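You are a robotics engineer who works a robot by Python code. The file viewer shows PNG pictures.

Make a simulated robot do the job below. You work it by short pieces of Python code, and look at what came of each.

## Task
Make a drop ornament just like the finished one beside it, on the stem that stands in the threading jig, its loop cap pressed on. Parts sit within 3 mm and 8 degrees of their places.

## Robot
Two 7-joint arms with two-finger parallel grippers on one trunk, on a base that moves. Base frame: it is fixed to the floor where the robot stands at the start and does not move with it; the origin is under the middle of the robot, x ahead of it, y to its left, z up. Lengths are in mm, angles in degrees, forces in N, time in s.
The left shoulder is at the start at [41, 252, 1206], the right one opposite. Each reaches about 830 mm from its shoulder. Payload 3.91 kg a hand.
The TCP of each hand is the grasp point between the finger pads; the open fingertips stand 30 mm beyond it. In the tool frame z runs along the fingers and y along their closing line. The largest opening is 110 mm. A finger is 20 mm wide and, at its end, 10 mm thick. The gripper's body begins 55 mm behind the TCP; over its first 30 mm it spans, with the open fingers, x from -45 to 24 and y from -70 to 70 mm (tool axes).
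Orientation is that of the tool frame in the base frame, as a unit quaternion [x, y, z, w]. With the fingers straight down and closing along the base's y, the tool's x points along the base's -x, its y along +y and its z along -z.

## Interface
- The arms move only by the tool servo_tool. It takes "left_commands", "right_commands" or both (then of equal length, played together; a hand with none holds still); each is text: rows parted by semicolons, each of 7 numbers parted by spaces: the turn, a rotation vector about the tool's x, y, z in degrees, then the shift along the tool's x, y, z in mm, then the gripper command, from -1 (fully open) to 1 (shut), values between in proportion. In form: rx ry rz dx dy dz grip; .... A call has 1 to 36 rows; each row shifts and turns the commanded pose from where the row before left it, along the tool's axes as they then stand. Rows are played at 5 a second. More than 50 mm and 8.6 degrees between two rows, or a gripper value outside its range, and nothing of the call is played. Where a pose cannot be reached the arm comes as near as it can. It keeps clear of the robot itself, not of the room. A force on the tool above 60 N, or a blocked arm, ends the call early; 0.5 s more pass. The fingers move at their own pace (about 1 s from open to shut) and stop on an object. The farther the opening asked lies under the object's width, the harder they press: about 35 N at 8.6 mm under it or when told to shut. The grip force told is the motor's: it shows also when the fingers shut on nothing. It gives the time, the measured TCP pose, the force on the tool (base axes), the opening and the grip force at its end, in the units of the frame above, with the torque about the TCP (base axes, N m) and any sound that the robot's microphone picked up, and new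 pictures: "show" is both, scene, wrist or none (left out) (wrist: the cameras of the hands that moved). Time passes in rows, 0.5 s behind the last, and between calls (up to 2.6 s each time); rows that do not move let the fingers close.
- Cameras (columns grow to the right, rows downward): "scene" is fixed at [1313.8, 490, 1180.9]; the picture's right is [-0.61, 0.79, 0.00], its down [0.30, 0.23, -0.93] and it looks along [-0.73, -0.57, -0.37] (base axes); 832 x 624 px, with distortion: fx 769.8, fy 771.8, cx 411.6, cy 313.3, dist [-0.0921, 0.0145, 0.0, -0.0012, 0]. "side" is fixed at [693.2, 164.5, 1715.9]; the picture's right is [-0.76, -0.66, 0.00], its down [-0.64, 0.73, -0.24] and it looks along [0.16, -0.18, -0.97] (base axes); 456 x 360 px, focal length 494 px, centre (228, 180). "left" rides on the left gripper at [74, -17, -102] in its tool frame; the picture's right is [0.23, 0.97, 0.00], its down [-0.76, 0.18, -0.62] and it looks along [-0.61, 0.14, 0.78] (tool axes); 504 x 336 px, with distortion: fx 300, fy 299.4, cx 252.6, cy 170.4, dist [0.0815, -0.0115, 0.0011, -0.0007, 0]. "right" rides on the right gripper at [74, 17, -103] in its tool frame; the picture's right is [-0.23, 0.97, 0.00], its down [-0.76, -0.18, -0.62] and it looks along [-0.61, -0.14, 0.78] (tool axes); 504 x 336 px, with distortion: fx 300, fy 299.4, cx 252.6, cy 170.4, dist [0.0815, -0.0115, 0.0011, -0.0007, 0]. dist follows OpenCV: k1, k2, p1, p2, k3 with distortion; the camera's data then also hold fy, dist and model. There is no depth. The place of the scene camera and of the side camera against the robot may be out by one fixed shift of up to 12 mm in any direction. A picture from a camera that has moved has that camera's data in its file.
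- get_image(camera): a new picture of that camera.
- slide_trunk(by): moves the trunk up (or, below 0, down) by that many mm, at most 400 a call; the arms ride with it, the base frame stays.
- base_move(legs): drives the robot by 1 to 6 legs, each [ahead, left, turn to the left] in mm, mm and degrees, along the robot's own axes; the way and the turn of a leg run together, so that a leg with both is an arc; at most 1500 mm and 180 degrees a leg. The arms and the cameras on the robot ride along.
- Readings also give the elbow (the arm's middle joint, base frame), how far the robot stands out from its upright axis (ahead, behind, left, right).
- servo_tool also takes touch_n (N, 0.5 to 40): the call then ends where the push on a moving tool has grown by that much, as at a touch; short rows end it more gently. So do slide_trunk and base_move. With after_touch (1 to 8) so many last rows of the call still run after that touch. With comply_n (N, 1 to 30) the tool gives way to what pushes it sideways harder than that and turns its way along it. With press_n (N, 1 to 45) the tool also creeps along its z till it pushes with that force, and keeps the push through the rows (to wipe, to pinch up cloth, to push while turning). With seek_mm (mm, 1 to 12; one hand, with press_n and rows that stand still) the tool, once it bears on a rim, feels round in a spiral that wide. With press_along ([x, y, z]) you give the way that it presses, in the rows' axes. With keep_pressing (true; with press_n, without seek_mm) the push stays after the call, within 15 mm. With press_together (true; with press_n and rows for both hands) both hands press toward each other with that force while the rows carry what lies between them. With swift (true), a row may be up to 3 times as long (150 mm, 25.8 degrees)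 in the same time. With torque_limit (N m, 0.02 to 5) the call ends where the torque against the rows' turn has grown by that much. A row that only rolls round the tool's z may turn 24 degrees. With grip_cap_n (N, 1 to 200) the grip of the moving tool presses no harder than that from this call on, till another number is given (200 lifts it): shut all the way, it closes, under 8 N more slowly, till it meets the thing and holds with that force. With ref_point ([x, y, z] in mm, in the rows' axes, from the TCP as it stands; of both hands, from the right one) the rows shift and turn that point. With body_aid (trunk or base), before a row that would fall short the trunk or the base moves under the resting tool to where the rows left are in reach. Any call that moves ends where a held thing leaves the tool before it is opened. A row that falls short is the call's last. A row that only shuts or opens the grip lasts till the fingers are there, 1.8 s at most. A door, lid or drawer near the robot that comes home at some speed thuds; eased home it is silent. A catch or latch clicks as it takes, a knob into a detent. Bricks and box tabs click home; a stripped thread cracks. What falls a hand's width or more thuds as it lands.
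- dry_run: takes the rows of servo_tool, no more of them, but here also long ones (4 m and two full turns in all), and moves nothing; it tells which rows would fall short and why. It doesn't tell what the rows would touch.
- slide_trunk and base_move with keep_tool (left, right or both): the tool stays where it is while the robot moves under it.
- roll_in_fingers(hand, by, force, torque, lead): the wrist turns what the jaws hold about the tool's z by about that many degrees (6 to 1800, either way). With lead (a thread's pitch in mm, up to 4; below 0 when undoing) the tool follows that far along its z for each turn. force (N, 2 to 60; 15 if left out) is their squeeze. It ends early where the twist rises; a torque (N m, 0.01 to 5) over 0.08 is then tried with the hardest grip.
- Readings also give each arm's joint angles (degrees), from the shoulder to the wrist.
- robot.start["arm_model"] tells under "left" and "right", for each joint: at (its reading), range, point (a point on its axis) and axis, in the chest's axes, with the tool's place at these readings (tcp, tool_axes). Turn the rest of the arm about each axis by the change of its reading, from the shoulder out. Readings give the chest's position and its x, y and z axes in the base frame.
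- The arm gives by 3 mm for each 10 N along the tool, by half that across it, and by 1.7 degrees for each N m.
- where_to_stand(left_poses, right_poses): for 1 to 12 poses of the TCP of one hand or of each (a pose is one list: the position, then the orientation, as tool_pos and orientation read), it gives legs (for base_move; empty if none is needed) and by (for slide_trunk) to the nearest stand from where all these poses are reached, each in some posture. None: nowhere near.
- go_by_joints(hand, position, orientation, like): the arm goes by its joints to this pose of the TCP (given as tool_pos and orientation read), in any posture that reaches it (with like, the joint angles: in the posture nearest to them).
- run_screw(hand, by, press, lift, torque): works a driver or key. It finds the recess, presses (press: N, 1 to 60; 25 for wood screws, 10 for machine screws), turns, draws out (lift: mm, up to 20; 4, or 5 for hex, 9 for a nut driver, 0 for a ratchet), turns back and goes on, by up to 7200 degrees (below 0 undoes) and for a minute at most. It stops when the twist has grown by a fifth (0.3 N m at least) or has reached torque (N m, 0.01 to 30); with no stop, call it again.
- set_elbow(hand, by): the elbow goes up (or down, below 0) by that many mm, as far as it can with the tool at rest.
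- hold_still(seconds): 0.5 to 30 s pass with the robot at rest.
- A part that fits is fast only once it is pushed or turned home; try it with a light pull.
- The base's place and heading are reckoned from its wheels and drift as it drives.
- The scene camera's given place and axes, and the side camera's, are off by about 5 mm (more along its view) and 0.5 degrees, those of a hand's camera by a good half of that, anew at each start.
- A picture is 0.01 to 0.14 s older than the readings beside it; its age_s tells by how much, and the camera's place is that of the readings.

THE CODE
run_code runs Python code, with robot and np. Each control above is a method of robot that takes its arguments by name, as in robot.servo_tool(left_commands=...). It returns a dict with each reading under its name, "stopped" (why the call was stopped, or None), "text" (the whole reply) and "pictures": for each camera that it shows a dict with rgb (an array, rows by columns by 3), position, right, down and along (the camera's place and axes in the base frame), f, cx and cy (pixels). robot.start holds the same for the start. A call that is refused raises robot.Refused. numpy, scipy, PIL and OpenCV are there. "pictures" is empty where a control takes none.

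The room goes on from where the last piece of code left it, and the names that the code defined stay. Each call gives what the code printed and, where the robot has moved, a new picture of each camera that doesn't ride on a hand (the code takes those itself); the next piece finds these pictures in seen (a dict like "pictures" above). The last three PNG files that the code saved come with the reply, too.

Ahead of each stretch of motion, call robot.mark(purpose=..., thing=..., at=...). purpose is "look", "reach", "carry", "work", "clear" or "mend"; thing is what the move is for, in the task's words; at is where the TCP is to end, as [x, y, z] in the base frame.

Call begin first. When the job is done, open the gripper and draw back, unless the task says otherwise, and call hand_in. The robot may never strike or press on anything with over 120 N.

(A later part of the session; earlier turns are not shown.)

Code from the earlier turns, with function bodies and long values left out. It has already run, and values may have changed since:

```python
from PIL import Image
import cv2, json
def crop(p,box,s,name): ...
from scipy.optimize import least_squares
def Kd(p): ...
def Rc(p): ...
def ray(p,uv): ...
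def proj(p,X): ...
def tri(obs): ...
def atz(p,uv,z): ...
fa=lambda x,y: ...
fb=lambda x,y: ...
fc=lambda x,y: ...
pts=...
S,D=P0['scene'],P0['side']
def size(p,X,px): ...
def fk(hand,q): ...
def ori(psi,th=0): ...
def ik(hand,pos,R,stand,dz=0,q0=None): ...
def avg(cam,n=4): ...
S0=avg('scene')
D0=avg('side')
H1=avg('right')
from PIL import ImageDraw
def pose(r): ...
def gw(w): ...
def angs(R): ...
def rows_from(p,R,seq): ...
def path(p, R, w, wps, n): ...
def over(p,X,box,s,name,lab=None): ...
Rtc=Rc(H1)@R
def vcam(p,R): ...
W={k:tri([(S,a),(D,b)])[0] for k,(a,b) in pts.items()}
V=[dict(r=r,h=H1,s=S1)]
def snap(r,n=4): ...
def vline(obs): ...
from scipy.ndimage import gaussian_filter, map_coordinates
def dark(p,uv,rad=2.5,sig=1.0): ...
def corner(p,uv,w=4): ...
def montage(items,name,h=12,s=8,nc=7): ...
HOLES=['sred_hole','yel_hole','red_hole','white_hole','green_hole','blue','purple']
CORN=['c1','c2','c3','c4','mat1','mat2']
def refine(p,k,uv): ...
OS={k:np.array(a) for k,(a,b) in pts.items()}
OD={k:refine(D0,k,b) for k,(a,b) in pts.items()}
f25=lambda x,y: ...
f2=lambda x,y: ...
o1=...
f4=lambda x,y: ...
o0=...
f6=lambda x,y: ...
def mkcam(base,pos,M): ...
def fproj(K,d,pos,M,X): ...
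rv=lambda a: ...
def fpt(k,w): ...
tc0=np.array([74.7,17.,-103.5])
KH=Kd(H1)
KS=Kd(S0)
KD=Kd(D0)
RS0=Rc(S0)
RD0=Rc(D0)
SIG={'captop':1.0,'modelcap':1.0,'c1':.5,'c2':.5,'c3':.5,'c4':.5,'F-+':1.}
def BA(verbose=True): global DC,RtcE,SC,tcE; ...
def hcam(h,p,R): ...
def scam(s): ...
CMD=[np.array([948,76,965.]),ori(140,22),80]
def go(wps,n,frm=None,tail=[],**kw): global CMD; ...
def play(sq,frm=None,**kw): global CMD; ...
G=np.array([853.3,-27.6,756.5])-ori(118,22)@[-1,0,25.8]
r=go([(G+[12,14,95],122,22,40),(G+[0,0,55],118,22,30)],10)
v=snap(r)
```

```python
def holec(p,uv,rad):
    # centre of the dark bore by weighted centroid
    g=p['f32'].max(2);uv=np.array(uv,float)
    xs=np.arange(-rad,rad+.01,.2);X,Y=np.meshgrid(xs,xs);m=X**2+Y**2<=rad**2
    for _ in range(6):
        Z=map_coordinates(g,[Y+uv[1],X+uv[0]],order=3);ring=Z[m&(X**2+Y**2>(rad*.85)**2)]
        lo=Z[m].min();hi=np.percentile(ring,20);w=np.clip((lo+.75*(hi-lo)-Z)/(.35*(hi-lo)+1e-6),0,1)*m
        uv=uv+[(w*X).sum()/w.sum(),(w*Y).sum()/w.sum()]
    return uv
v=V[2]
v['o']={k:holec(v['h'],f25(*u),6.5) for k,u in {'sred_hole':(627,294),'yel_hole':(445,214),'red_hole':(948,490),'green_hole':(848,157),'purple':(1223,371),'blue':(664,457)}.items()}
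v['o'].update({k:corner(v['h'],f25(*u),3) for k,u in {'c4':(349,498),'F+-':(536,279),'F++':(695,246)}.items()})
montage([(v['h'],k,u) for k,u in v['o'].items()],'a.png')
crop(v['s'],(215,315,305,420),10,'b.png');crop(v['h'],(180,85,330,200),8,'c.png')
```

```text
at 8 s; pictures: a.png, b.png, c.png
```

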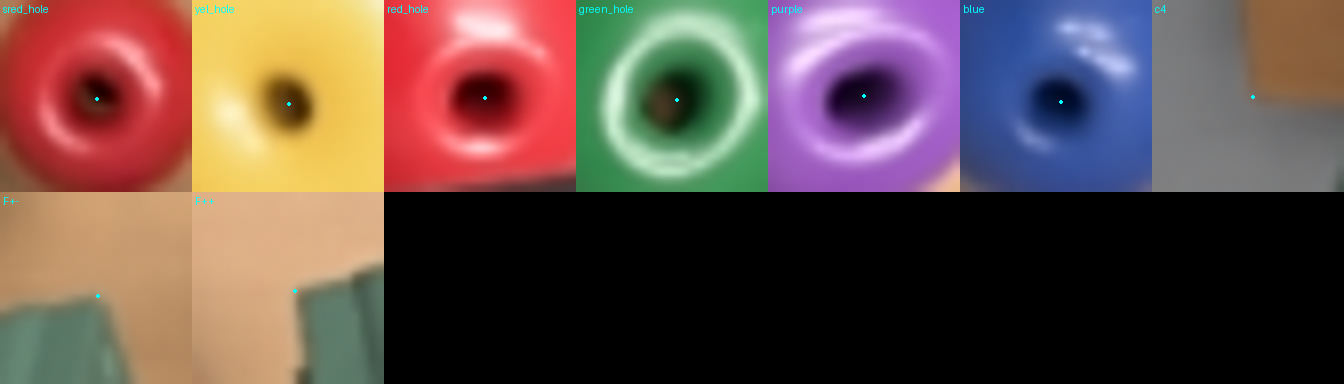

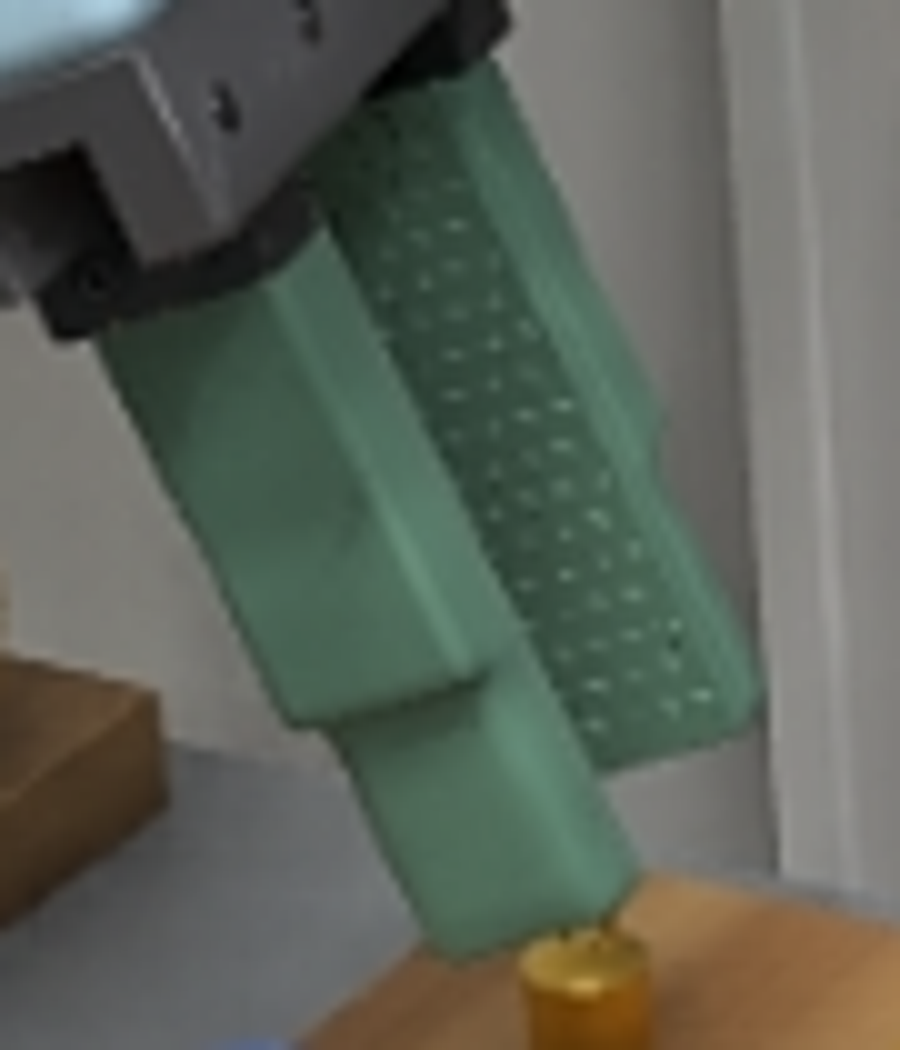

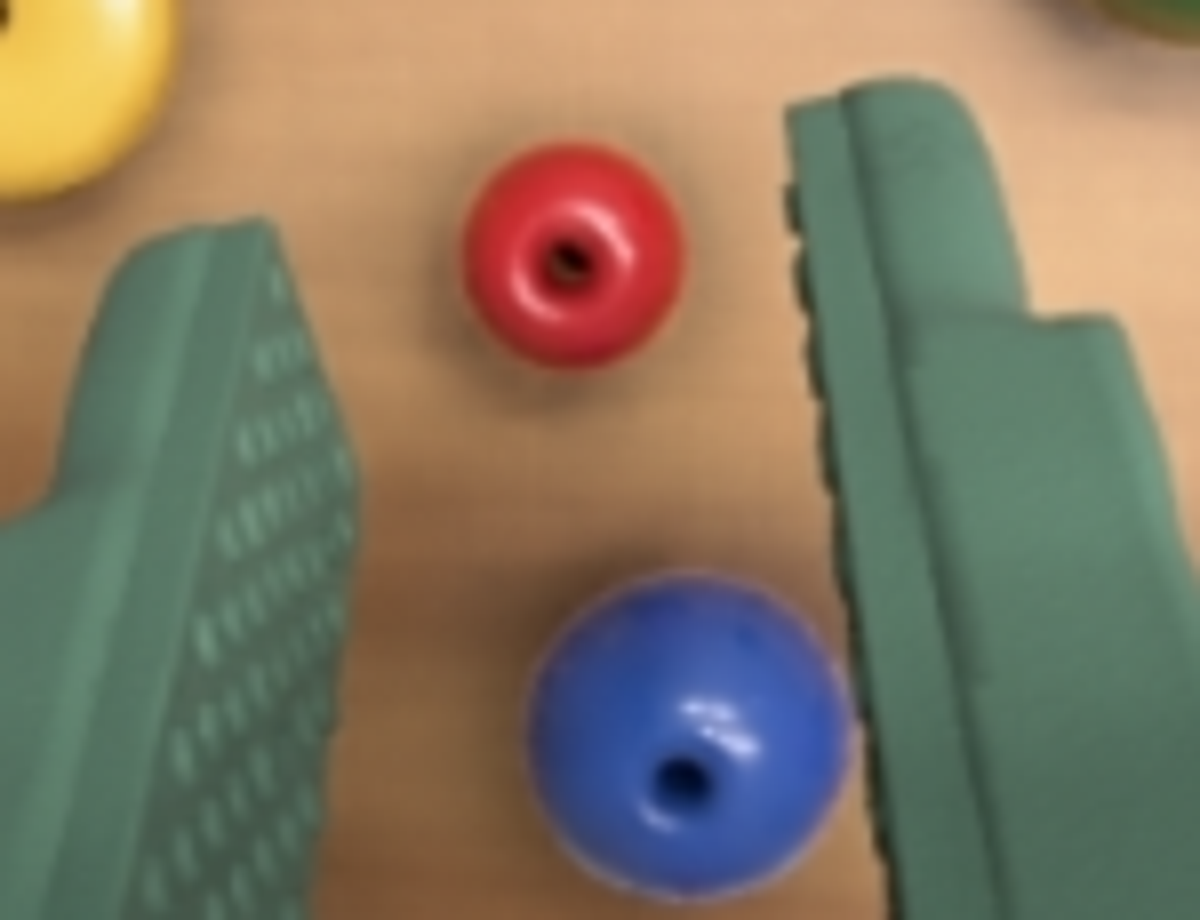

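```python
def rays_c(p,uv):
    K,d=Kd(p);x=cv2.undistortPointsIter(np.array(uv,float).reshape(-1,1,2),K,d,None,None,(3,100,1e-9))[:,0]
    u=np.c_[x,np.ones(len(x))];return u/np.linalg.norm(u,axis=1)[:,None]
def edge_along(p,P,N,rng):
    t=np.arange(-rng,rng+.01,.1);X=P[:,0,None]+N[:,0,None]*t;Y=P[:,1,None]+N[:,1,None]*t
    if 'sm' not in p:p['sm']=gaussian_filter(p['f32'],(.5,.5,0))
    Z=np.stack([cv2.remap(np.ascontiguousarray(p['sm'][...,c]),X.astype(np.float32),Y.astype(np.float32),cv2.INTER_LANCZOS4) for c in range(3)],-1)
    g=np.linalg.norm(gaussian_filter(Z,(0,4,0),order=(0,1,0)),axis=2)*10;i=g.argmax(1)
    ok=(i>1)&(i<len(t)-2)&(g.max(1)>6)&(P[:,0]>3)&(P[:,1]>3)&(P[:,0]<p['rgb'].shape[1]-4)
    return P+N*t[i][:,None],ok
def cone(p,a,al,rng=4,arcs=None,show=None):
    # fit a cone (axis a in camera axes, half angle al) to a round outline
    K=Kd(p);a=a/np.linalg.norm(a);ph=np.radians(np.arange(0,360,4))
    if arcs: ph=np.concatenate([np.radians(np.arange(x,y,3)) for x,y in arcs])
    for it in range(4):
        e1=np.cross([0,1,0],a);e1/=np.linalg.norm(e1);e2=np.cross(a,e1);c=np.cos(ph)[:,None]*e1+np.sin(ph)[:,None]*e2
        P=fproj(*K,0,np.eye(3),a+np.tan(al)*c);N=fproj(*K,0,np.eye(3),a+np.tan(al)*1.01*c)-P;N/=np.linalg.norm(N,axis=1)[:,None]
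        E,ok=edge_along(p,P,N,rng if it<2 else 1.8);U=rays_c(p,E[ok])
        def f(x):
            b=np.array([x[0],x[1],1]);return (np.arccos(U@b/np.linalg.norm(b))-x[2])*p['f']
        s=least_squares(f,[a[0]/a[2],a[1]/a[2],al],loss='cauchy',f_scale=.7 if it<2 else .25);a=np.array([*s.x[:2],1]);a/=np.linalg.norm(a);al=s.x[2]
    return fproj(*K,0,np.eye(3),a[None])[0],al,float(np.median(np.abs(s.fun))),E[ok]
def ball(p,X,rad,**kw):
    a=Rc(p)@(X-p['position']);d=np.linalg.norm(a);uv,al,e,E=cone(p,a,np.arcsin(rad/d),**kw);return uv,round(float(d*np.sin(al)),2),round(e,2),len(E)
V[2]['so']={'F+-':np.array([215+73.0-.5,315+73.8-.5])}
FP=np.array([10,0,30.])
def BA(verbose=True):
    global tcE,RtcE,SC,DC,FP
    names=list(W);vs=[v for v in V if 'o' in v];nv=len(vs);n0=22
    x0=np.r_[np.zeros(n0+7*nv),np.concatenate([W[k] for k in names])]
    pr=[pose(v['r']) for v in vs]
    def un(x):
        y=x[n0:n0+7*nv].reshape(-1,7)
        return (S0['position']+x[0:3],RS0@rv(x[3:6])),(D0['position']+x[6:9],RD0@rv(x[9:12])),(tc0+x[12:15],Rtc@rv(x[15:18])),[(pr[i][0]+y[i,:3],rv(y[i,3:6])@pr[i][1],vs[i]['r']['right_width']+y[i,6]) for i in range(nv)],dict(zip(names,x[n0+7*nv:].reshape(-1,3))),y
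    def f(x,rep=False):
        s,d,m,ps,P,y=un(x);o=[x[0:3]/12,x[3:6]/.5,x[6:9]/12,x[9:12]/.5,Rtc@x[12:15]/[2,2,5],x[15:18]/.3,x[18:22]/[.7,.5,.5,2]]
        def add(tag,K,c,ob,X):
            if not ob:return
            e=fproj(*K,*c,np.array(X))-np.array(list(ob.values()));o.append((e/np.array([SIG.get(k,.35) for k in ob])[:,None]).ravel())
            if rep:print(tag,'rms %.2f'%np.sqrt((e**2).mean()),{k:u.round(1).tolist() for k,u in zip(ob,e) if np.abs(u).max()>.6})
        add('S',KS,s,OS,[P[k]+[0,0,x[21]*(k in HOLES)] for k in OS]);add('D',KD,d,OD,[P[k] for k in OD])
        for i,(v,(p,R,w)) in enumerate(zip(vs,ps)):
            o+= [y[i]/[1,1,1,.12,.12,.12,.2],(p+R@tc0-v['h']['position'])/1.2]
            g=lambda k:p+R@np.array([(10+x[18])*(1 if k[1]=='+' else -1),(w/2+x[19])*(1 if k[2]=='+' else -1),30+x[20]]) if k[0]=='F' else P[k]
            add('h%d'%i,KH,(p+R@m[0],m[1]@R.T),v['o'],[g(k) for k in v['o']]);add('s%d'%i,KS,s,v.get('so'),[g(k) for k in v.get('so',{})])
        zb=np.array([P[k][2] for k in['c1','c2','c3','c4']]);o+=[(zb-zb.mean())/.1,[(P['mat1'][2]-P['mat2'][2])/.1]]
        return np.concatenate(o)
    sol=least_squares(f,x0,loss='soft_l1',f_scale=1.5,x_scale='jac');s,d,m,ps,P,y=un(sol.x);f(sol.x,verbose)
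    W.update(P);tcE,RtcE=m;SC=mkcam(S0,*s);DC=mkcam(D0,*d);FP=sol.x[18:21]+[10,0,30]
    for v,(p,R,w) in zip(vs,ps): v['p'],v['R']=p,R;v['c']=hcam(v['h'],p,R)
    if verbose:
        print('cams',sol.x[:n0].round(2).tolist());print(y.round(2).tolist())
        for k in names:print(k,W[k],end='; ')
        print()
BA(False)
for k,hk,rad in [('sredC','sred_hole',9),('blueC','blue',14),('whiteC','white_hole',14)]:
    W[k]=np.r_[W[hk][:2],W['c1'][2]+rad-.7];SIG[k]=.15
    for nm,c,o in [('S',SC,OS),('D',DC,OD),('1',V[1]['c'],V[1]['o']),('2',V[2]['c'],V[2]['o'])]:
        if hk in o and (nm,k)!=('1','sredC'):
            b=ball(c,W[k],rad,rng=3);o[k]=b[0];print(k,nm,b)
BA()
print(V[2]['p'],angs(V[2]['R']),V[1]['p'])
```

```text
sredC S (array([278.1, 439.8]), 9.14, 0.1, 90)
sredC D (array([227.5, 171.2]), 9.11, 0.09, 90)
sredC 2 (array([251.1, 116.7]), 9.04, 0.09, 90)
blueC S (array([240. , 432.5]), 13.41, 0.11, 90)
blueC D (array([231.2, 151.4]), 13.39, 0.1, 90)
blueC 2 (array([265.4, 176.6]), 13.31, 0.17, 90)
whiteC S (array([228.1, 525.7]), 13.93, 0.09, 90)
whiteC D (array([153.4, 157.1]), 12.99, 0.1, 90)
whiteC 1 (array([271.2, 147.9]), 13.73, 0.1, 90)
S rms 0.16 {}
D rms 0.16 {}
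h0 rms 0.27 {'F-+': [-0.7, -0.5]}
s0 rms 0.10 {}
h1 rms 0.19 {'F--': [0.2, 0.7]}
s1 rms 0.60 {'F+-': [-0.7, 0.4]}
h2 rms 0.12 {}
s2 rms 0.90 {'F+-': [1.2, -0.4]}
cams [-7.05, 8.74, -9.1, 0.01, 0.08, 0.09, -1.27, -1.55, -8.82, 0.2, -0.38, 0.0, -4.4, 0.82, 5.78, 0.09, -0.11, 0.08, -0.43, 0.86, -0.02, 1.61]
[[0.39, 0.01, 0.65, 0.01, 0.03, -0.02, -0.08], [-0.82, 0.55, -0.27, -0.02, -0.02, 0.06, 0.19], [0.58, -0.52, -0.72, 0.03, 0.02, -0.05, -0.04]]
stemtip [928.9 148.7 892.8]; stembase [928.9 148.8 773. ]; sred_hole [851.5 -29.2 762.4]; yel_hole [800.3 -24.3 754.2]; red_hole [935.9 -47.8 784.2]; white_hole [980.3  46.3 770.9]; green_hole [890.9  15.3 768.9]; blue [872.  -64.1 772.2]; purple [986.6  -7.1 768.5]; captop [815.6 -75.1 758.7]; modelcap [759.6 105.3 897.5]; c1 [1034.6  -50.6  745.9]; c2 [1000.7   80.3  745.9]; c3 [753.5  16.6 745.9]; c4 [ 786.8 -114.8  745.9]; mat1 [1038.    66.1  738.9]; mat2 [1087.4 -127.5  738.9]; sredC [851.3 -29.6 755.1]; blueC [871.8 -64.4 760.5]; whiteC [980.3  46.2 760. ]; 
[859.3 -34.7 835. ] (np.float64(118.19535750501022), np.float64(21.79739130967618), np.float64(0.008261899602949005)) [949.8  76.7 964.9]
at 8 s; pictures: none, as the robot has not moved
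```

```python
OFF=V[2]['p']-CMD[0];print(OFF)
G=np.array([851.4,-29.5,755.1])-V[2]['R']@[-1,0,25.8]
robot.mark(purpose='reach',thing='small red bead',at=G.tolist())
r=go([(G-OFF+[0,0,25],118,22,30),(G-OFF,118,22,30)],6)
v=snap(r)
def pnp(v,ob,p0=None,sp=.7):
    pr,R0=pose(v['r']);p0=pr if p0 is None else p0
    X=np.array([W[k] for k in ob]);U=np.array(list(ob.values()));sg=np.array([SIG.get(k,.35) for k in ob])[:,None]
    def f(x):
        R=rv(x[3:])@R0;return np.r_[((fproj(*KH,p0+x[:3]+R@tcE,RtcE@R.T,X)-U)/sg).ravel(),x[:3]/sp,x[3:]/.1]
    s=least_squares(f,np.zeros(6),loss='soft_l1');v['p']=p0+s.x[:3];v['R']=rv(s.x[3:])@R0;v['c']=hcam(v['h'],v['p'],v['R'])
    print('pnp',v['p'].round(2).tolist(),s.x.round(2).tolist(),dict(zip(ob,(s.fun[:-6].reshape(-1,2)*sg).round(1).tolist())))
c=hcam(v['h'],CMD[0]+OFF,pose(r)[1])
over(c,list(W.values()),(0,0,504,336),2.5,'a.png',list(W));crop(v['s'],(215,370,345,480),9,'b.png')
```

```text
[ 1.9  0.6 -0.8]
cmd [853.6 -37.7 780.2] elbow [641.9, -255.8, 1053.0] T [0.0, 0.01, -0.01] []
V 3 t 9.5 pos [857.5 -37.1 780.6] ang [118.26, 21.86, -0.04] w 29.0 gf 0.1 F [0.7, -0.5, 0.3] stop None tc [74.32, 15.37, -101.76] [483.1, 256.2, 1212.6] [460.1, 253.3, 0.3]
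at 9 s; pictures: scene, side, a.png, b.png
```

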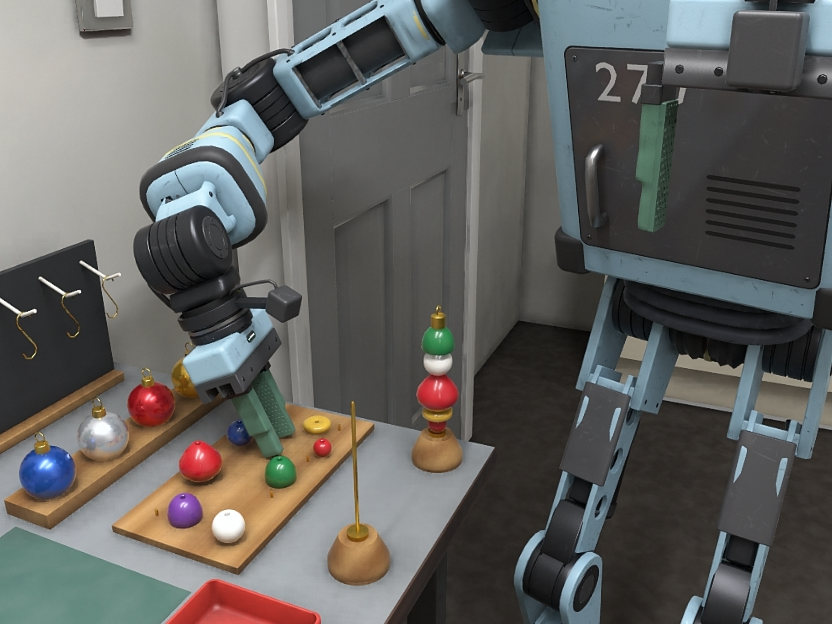

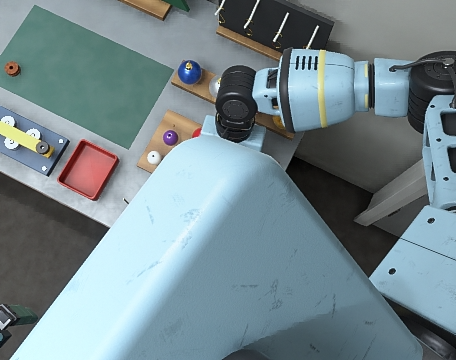

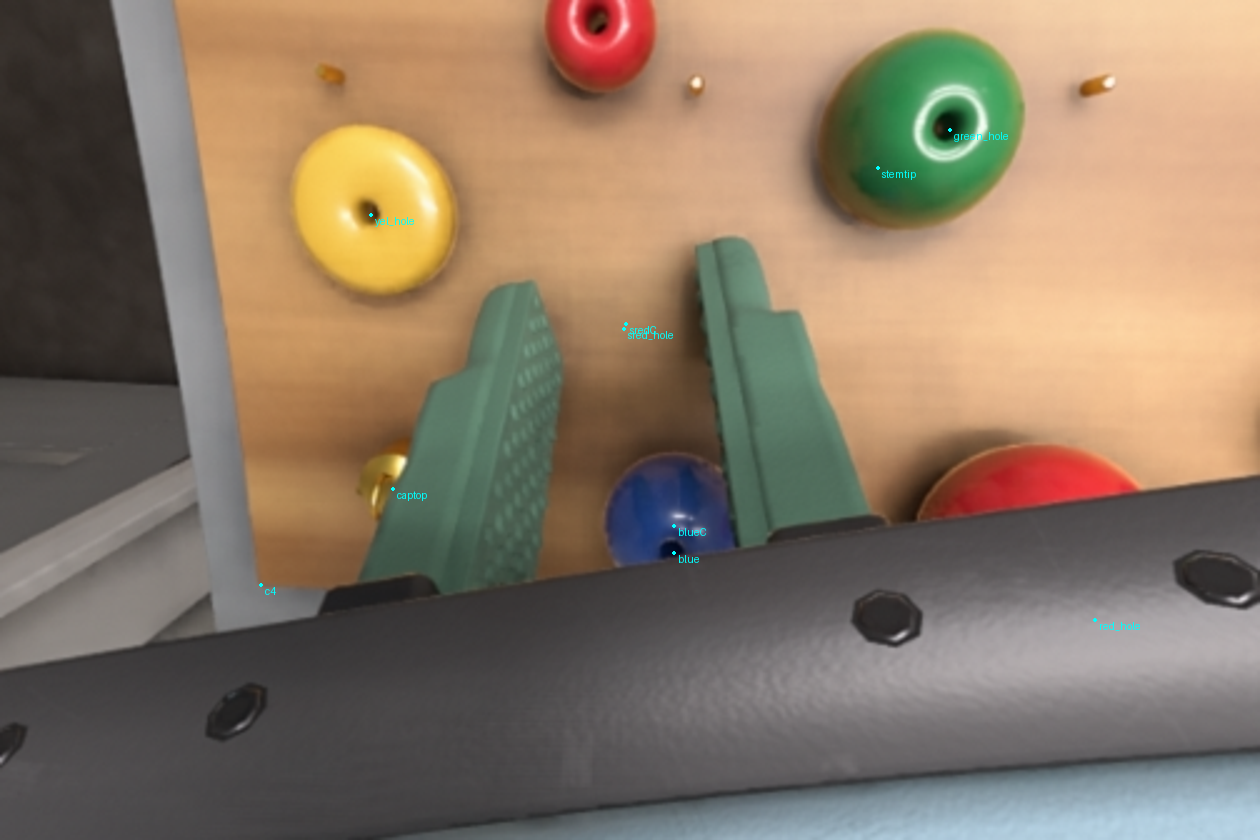

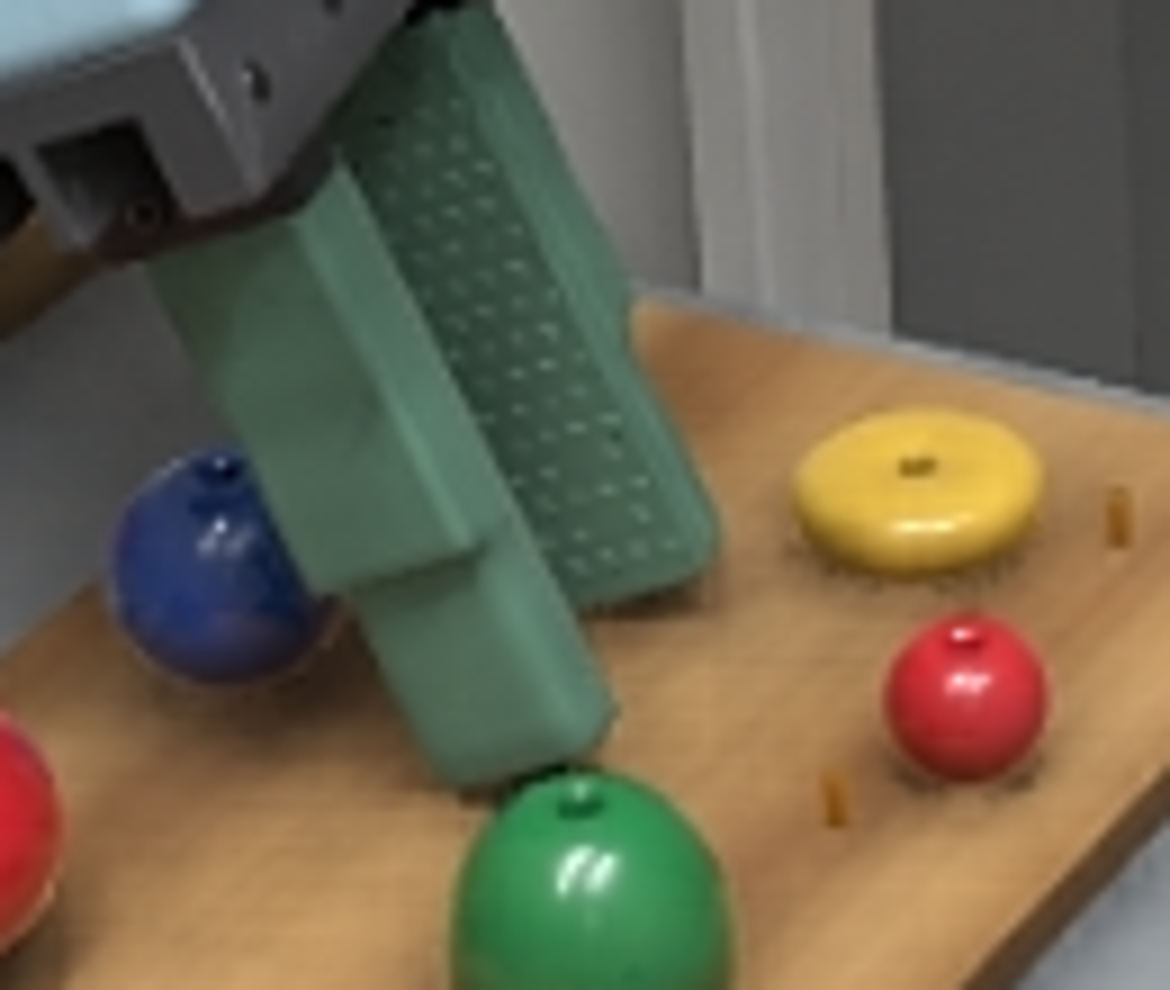

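```python
v['o']={k:holec(v['h'],f25(*u),8) for k,u in {'yel_hole':(367,213),'green_hole':(948,127)}.items()};v['o']['c4']=corner(v['h'],f25(258,586),3)
v['o']['blueC']=ball(c,W['blueC'],13.3,arcs=[(160,300)])[0]
for k,a,b,u2,u3 in [('pinY',fb(957,180),fc(800,612),(415,115),(324,72)),('pinG1',fb(830,305),fc(621,526),(679,123),(696,83)),('pinG2',fb(686,446),fc(446,436),(962,125),(1107,81))]:
    OS[k]=np.array(a);OD[k]=np.array(b);V[2]['o'][k]=np.array(f25(*u2));v['o'][k]=np.array(f25(*u3));W[k]=tri([(SC,a),(DC,b)])[0];SIG[k]=.5
W['sred2']=atz(SC,(322,447),755.1);SIG['sred2']=.2
b=ball(scam(v['s']),W['sred2'],9.05);v['so']={'sred2':b[0]};print(b)
b=ball(c,atz(SC,b[0],755.1),9.05,arcs=[(-20,200)]);v['o']['sred2']=b[0];print(b)
BA()
print(v['p']-CMD[0]);print('hole',atz(v['c'],holec(v['h'],f25(597,19),7),762.4))
d=np.abs(v['s']['f32']-V[2]['s']['f32']).max(2);crop(np.clip(d*4,0,255).astype(np.uint8),(0,280,520,624),2,'a.png')
```

```text
(array([321.9, 447.3]), 9.1, 0.12, 90)
(array([239.8,  11. ]), 9.17, 0.16, 72)
S rms 0.19 {'stemtip': [0.7, -0.1], 'c4': [0.0, -0.7]}
D rms 0.18 {'c4': [0.0, -0.6]}
h0 rms 0.29 {'F-+': [-0.8, -0.5]}
s0 rms 0.05 {}
h1 rms 0.20 {'F--': [0.2, 0.6]}
s1 rms 0.54 {'F+-': [-0.7, 0.4]}
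h2 rms 0.22 {'pinG2': [0.6, 0.1]}
s2 rms 0.95 {'F+-': [1.3, -0.5]}
h3 rms 0.30 {'c4': [0.4, -0.9]}
s3 rms 0.07 {}
cams [-7.63, 8.24, -8.76, -0.05, 0.12, 0.06, -1.01, -2.15, -9.27, 0.16, -0.38, -0.03, -4.29, 0.69, 5.67, 0.13, -0.09, 0.1, -0.43, 0.88, -0.03, 1.23]
[[0.4, 0.01, 0.56, 0.01, 0.01, -0.0, -0.07], [-0.63, 0.64, -0.39, -0.03, 0.01, 0.08, 0.2], [0.96, -0.28, -0.8, 0.05, 0.05, -0.04, -0.05], [-1.24, -0.49, -0.42, -0.0, -0.09, -0.04, -0.0]]
stemtip [929.1 148.8 892.9]; stembase [929.1 148.9 773.1]; sred_hole [851.9 -28.9 762.7]; yel_hole [800.6 -24.2 754.4]; red_hole [936.2 -47.4 784.5]; white_hole [980.5  46.5 771.3]; green_hole [891.3  15.4 769.3]; blue [872.4 -63.8 772.4]; purple [986.9  -6.8 768.9]; captop [816.  -74.9 758.5]; modelcap [760.  105.3 897.4]; c1 [1034.9  -50.2  746. ]; c2 [1000.9   80.5  746. ]; c3 [753.9  16.7 746. ]; c4 [ 787.1 -114.9  746. ]; mat1 [1038.2   66.3  739. ]; mat2 [1087.7 -127.   739. ]; sredC [851.6 -29.3 755. ]; blueC [872.2 -64.1 760.3]; whiteC [980.5  46.4 760.1]; pinY [788.7  -3.3 753.4]; pinG1 [852.2  13.2 752.8]; pinG2 [916.3  29.9 753.5]; sred2 [834.4  16.4 755.2]; 
[ 2.7  0.1 -0.1]
hole [834.7  16.4 762.4]
at 9 s; pictures: a.png
```

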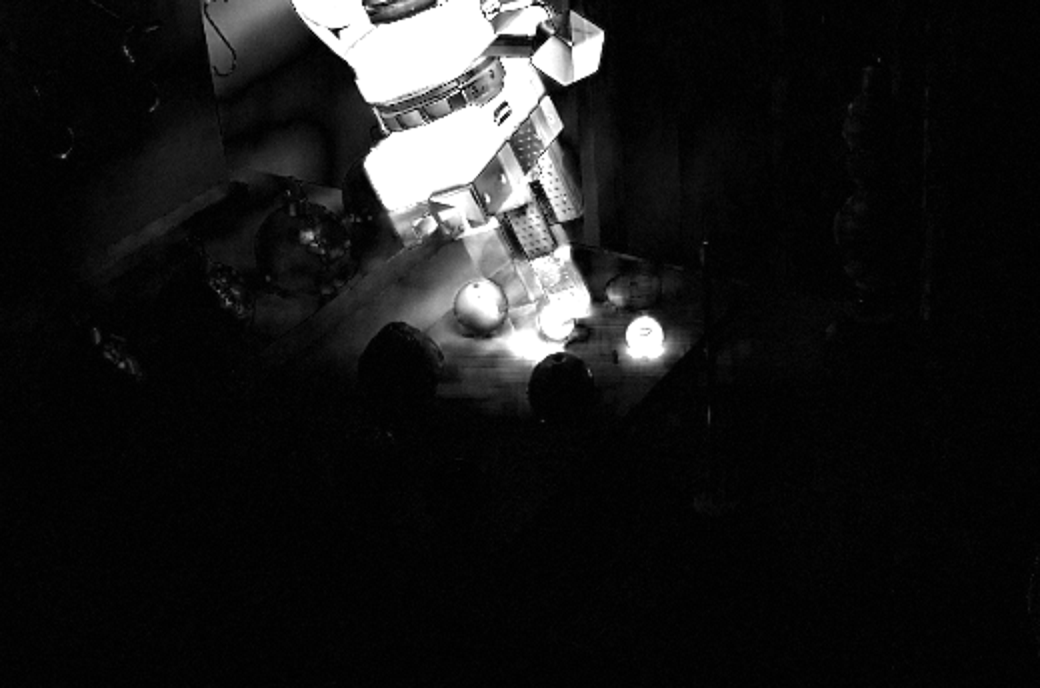

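```python
OFF=v['p']-CMD[0]
G=np.array([834.5,16.4,755.0])-ori(140.2,21.8)@[-1,0,25.8]
robot.mark(purpose='reach',thing='small red bead',at=G.tolist())
a=CMD[0];b=G-OFF
r=go([(a+.12*(b-a)+[0,0,17],120,22,30),(a+.55*(b-a)+[0,0,25],131,22,30),(a+.96*(b-a)+[0,0,16],140,22,30),(b,140,22,30)],9)
v=snap(r)
def look(v,box=(250,370,380,480)):
    c=hcam(v['h'],v['r']['cmd'][0]+OFF,pose(v['r'])[1]);v['c']=c
    ks=[k for k in W if (Rc(c)@(W[k]-c['position']))[2]>40]
    over(c,[W[k] for k in ks],(0,0,504,280),2.5,'a.png',ks);crop(v['s'],box,8,'b.png');return c
c=look(v)
```

```text
cmd [838.5  10.7 779.4] elbow [668.2, -230.1, 1036.2] T [0.01, 0.0, -0.02] []
V 4 t 11.7 pos [841.1  10.  779.7] ang [139.89, 21.77, -0.22] w 29.0 gf 0.1 F [-0.5, 0.7, 0.6] stop None tc [74.22, 16.01, -102.55] [483.1, 256.2, 1212.7] [460.1, 253.3, 0.3]
at 12 s; pictures: scene, side, a.png, b.png
```

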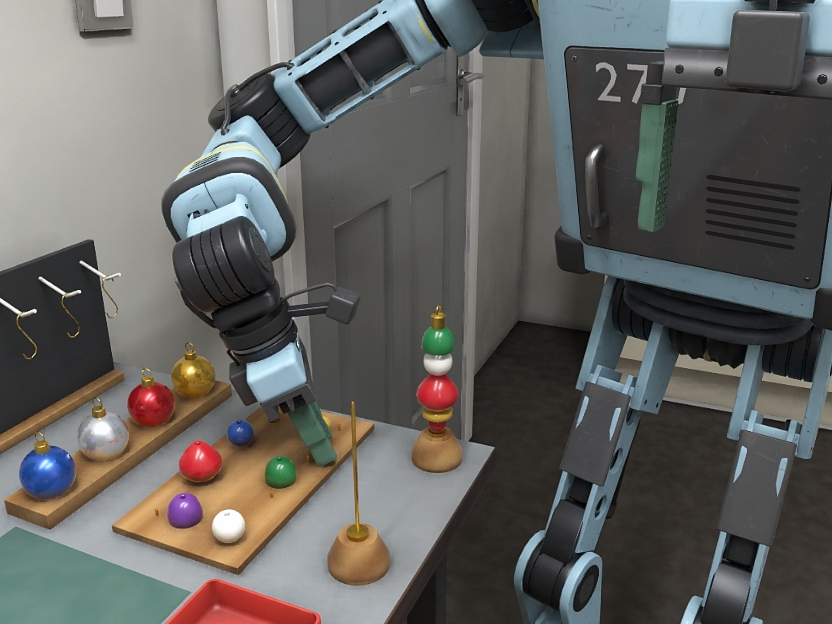

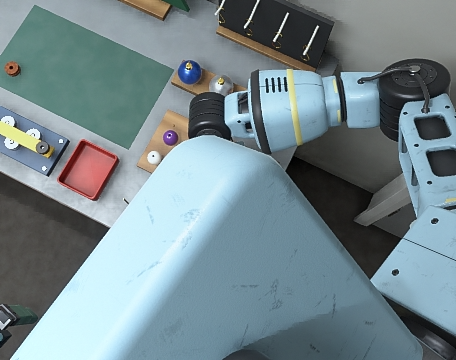

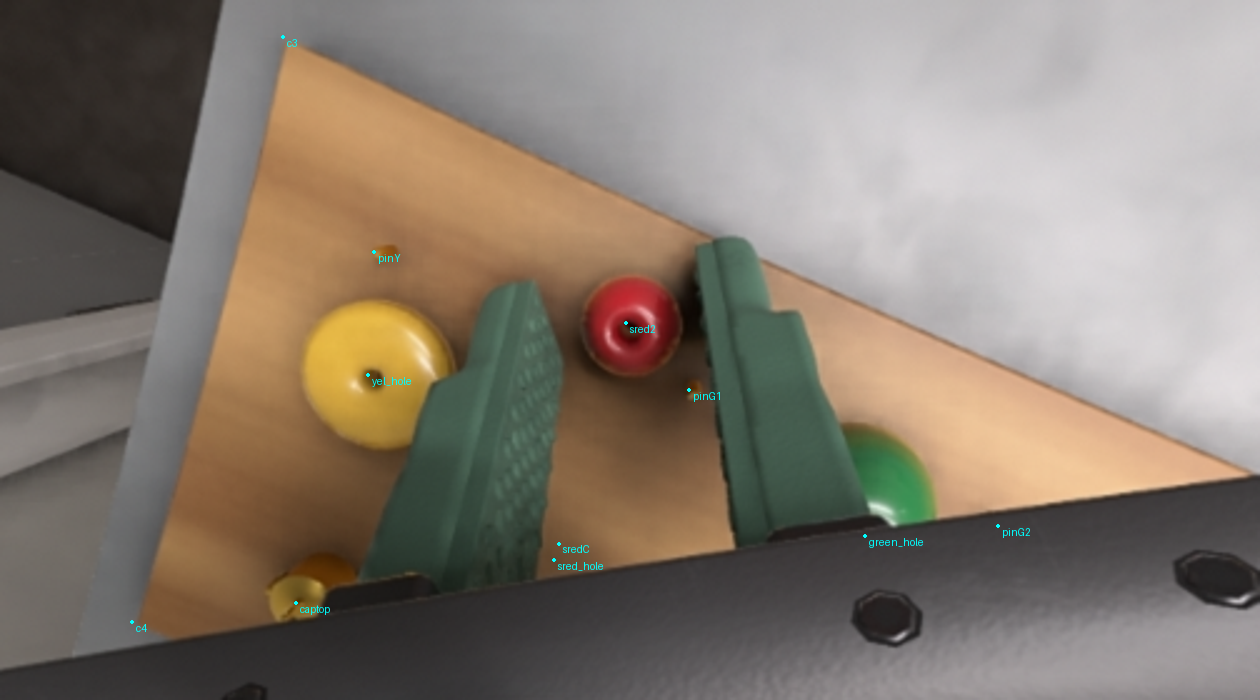

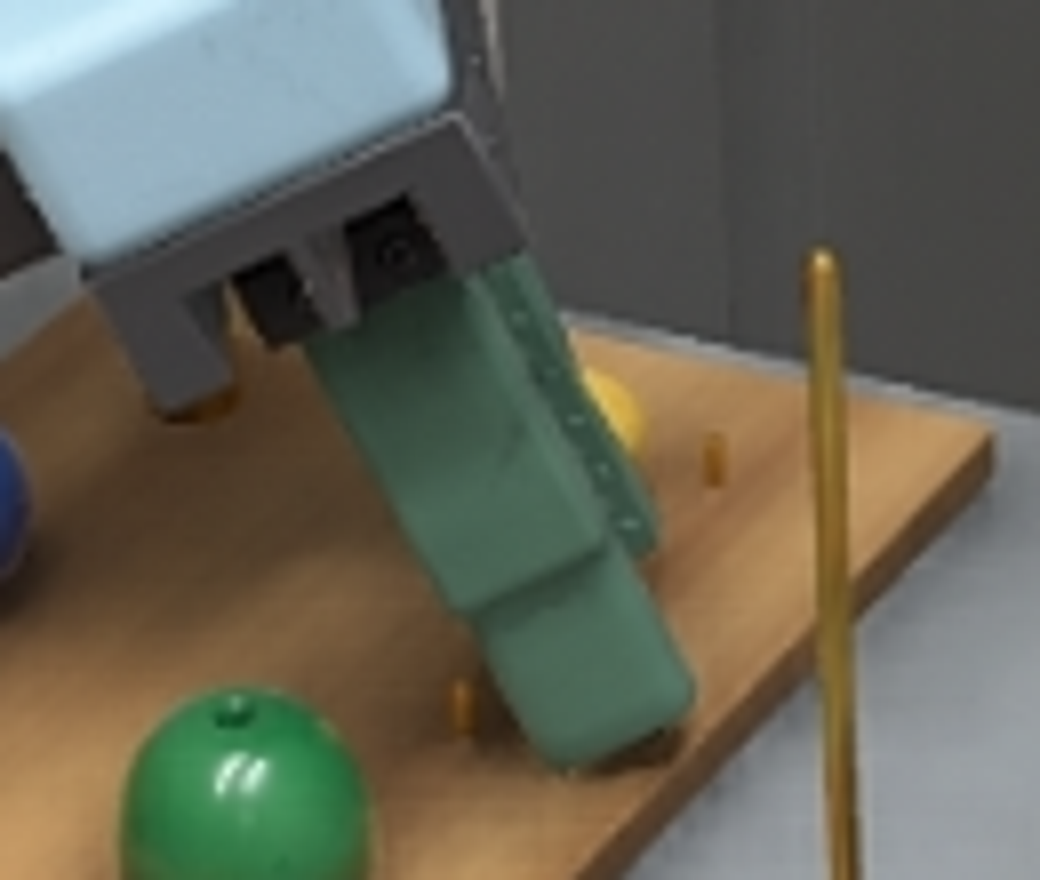

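```python
b=ball(c,W['sred2'],9.05);print(b)
v['o']={'sred2':b[0],'yel_hole':holec(v['h'],f25(372,378),7),'c3':corner(v['h'],f25(287,43),3)}
pnp(v,v['o'],CMD[0]+OFF)
TC=lambda h:hcam(h,np.zeros(3),np.eye(3))
def toolpt(v,uv,z): return v['R'].T@(atz(v['c'],uv,z)-v['p'])
bt=toolpt(v,b[0],755.1);print('bead in tool',bt.round(2).tolist(),toolpt(v,holec(v['h'],f25(630,331),7),762.6).round(2).tolist())
q=CMD[0]+v['R'][:,1]*bt[1]
robot.mark(purpose='reach',thing='small red bead',at=(v['p']+v['R'][:,1]*bt[1]).tolist())
r=play([(q,CMD[1],gw(30)),(q,CMD[1],gw(25)),(q,CMD[1],1)],grip_cap_n=18)
v=snap(r);crop(v['h'],(190,80,320,190),8,'a.png');crop(V[-2]['h'],(190,80,320,190),8,'b.png')
```

```text
(array([252.5, 130.6]), 9.31, 0.2, 90)
pnp [839.69, 10.69, 778.9] [-1.45, -0.17, -0.42, 0.0, -0.02, -0.04] {'sred2': [-0.1, -0.0], 'yel_hole': [0.0, 0.1], 'c3': [0.8, -0.3]}
bead in tool [-1.67, 1.05, 24.96] [1.53, 1.44, 18.16]
cmd [839.2  11.5 779.4] elbow [668.9, -231.2, 1035.7] T [0.05, 0.02, 0.0] []
V 5 t 12.7 pos [842.2  10.5 781. ] ang [139.67, 21.76, -0.26] w 17.7 gf 16.8 F [0.9, 1.1, -0.8] stop None tc [75.41, 15.66, -101.23] [483.1, 256.2, 1212.7] [460.1, 253.3, 0.3]
at 13 s; pictures: scene, side, a.png, b.png
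```

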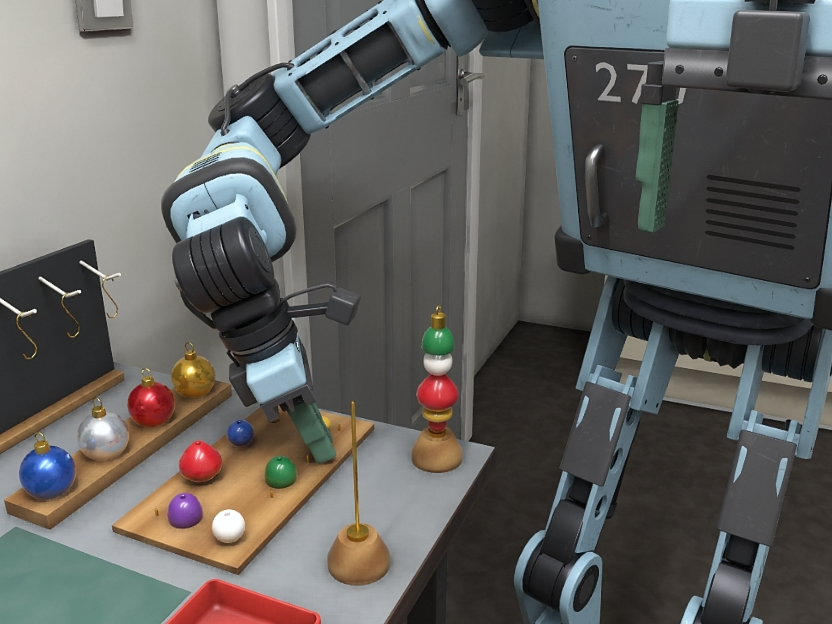

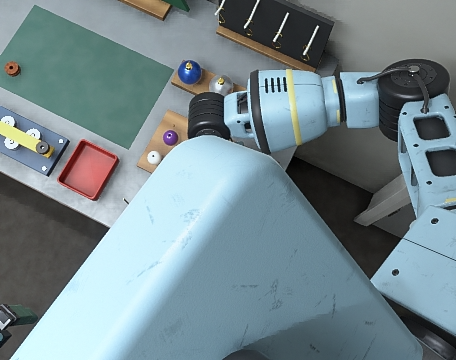

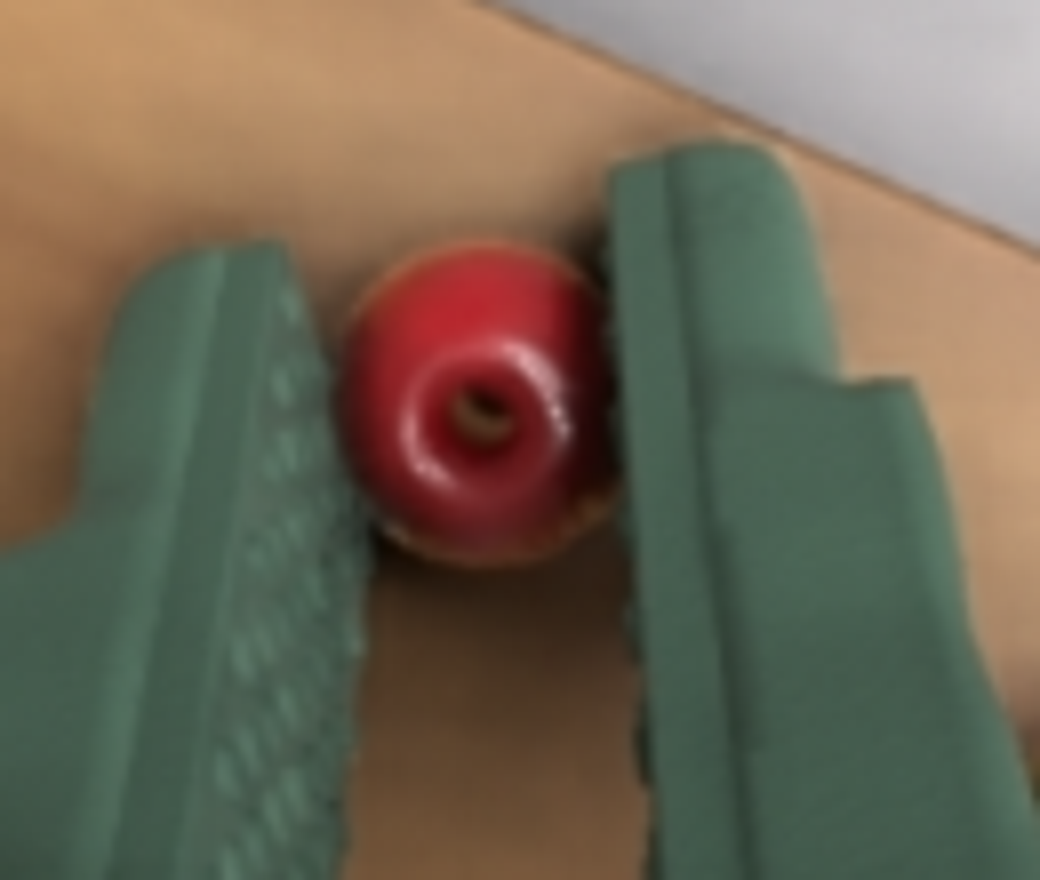

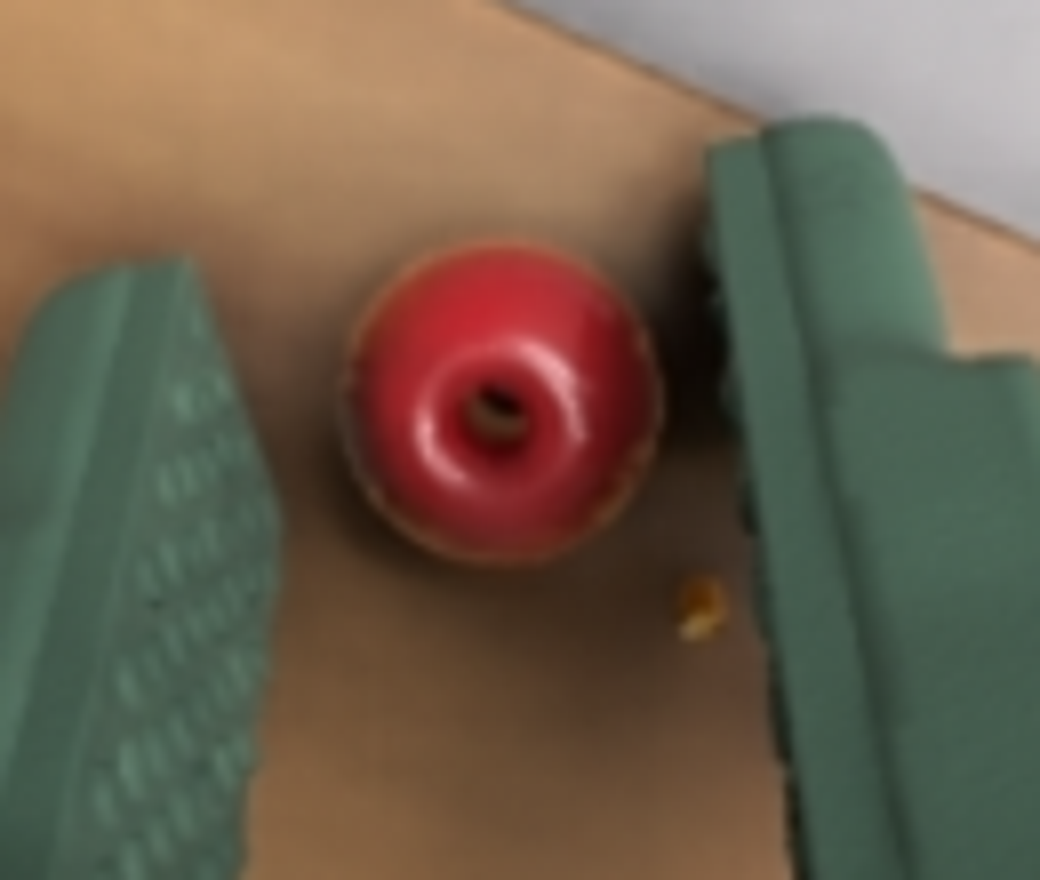

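```python
bt=np.array([-1.67,0,24.96]);OFF=np.array([1.6,.3,-.4])
hv=lambda ps:np.array([np.cos(np.radians(ps)),np.sin(np.radians(ps)),0])
Rg=ori(130,22);G=W['stemtip']+[0,0,9+13]-17*hv(130)-Rg@bt
robot.mark(purpose='carry',thing='small red bead',at=(W['stembase']+[0,0,9]-Rg@bt).tolist())
a=CMD[0];b=G-OFF
def mid(a,b,f,z): q=a+f*(b-a);q[2]=z;return q
r=go([(a+[0,0,35],140,22,0),(mid(a,b,.3,b[2]-35),136,22,0),(mid(a,b,.72,b[2]+5),132,22,0),(b,130,22,0)],13)
v=snap(r);c=look(v,(280,310,410,440))
```

```text
cmd [943.4 129.5 939. ] elbow [774.7, -137.9, 1076.4] T [0.03, 0.03, 0.01] []
V 6 t 15.8 pos [945.7 131.1 940.3] ang [130.12, 21.7, 0.21] w 17.7 gf 17.0 F [-0.1, -0.1, 0.1] stop None tc [73.34, 17.39, -103.02] [482.8, 256.2, 1213.0] [460.1, 253.3, 0.3]
at 16 s; pictures: scene, side, a.png, b.png
```

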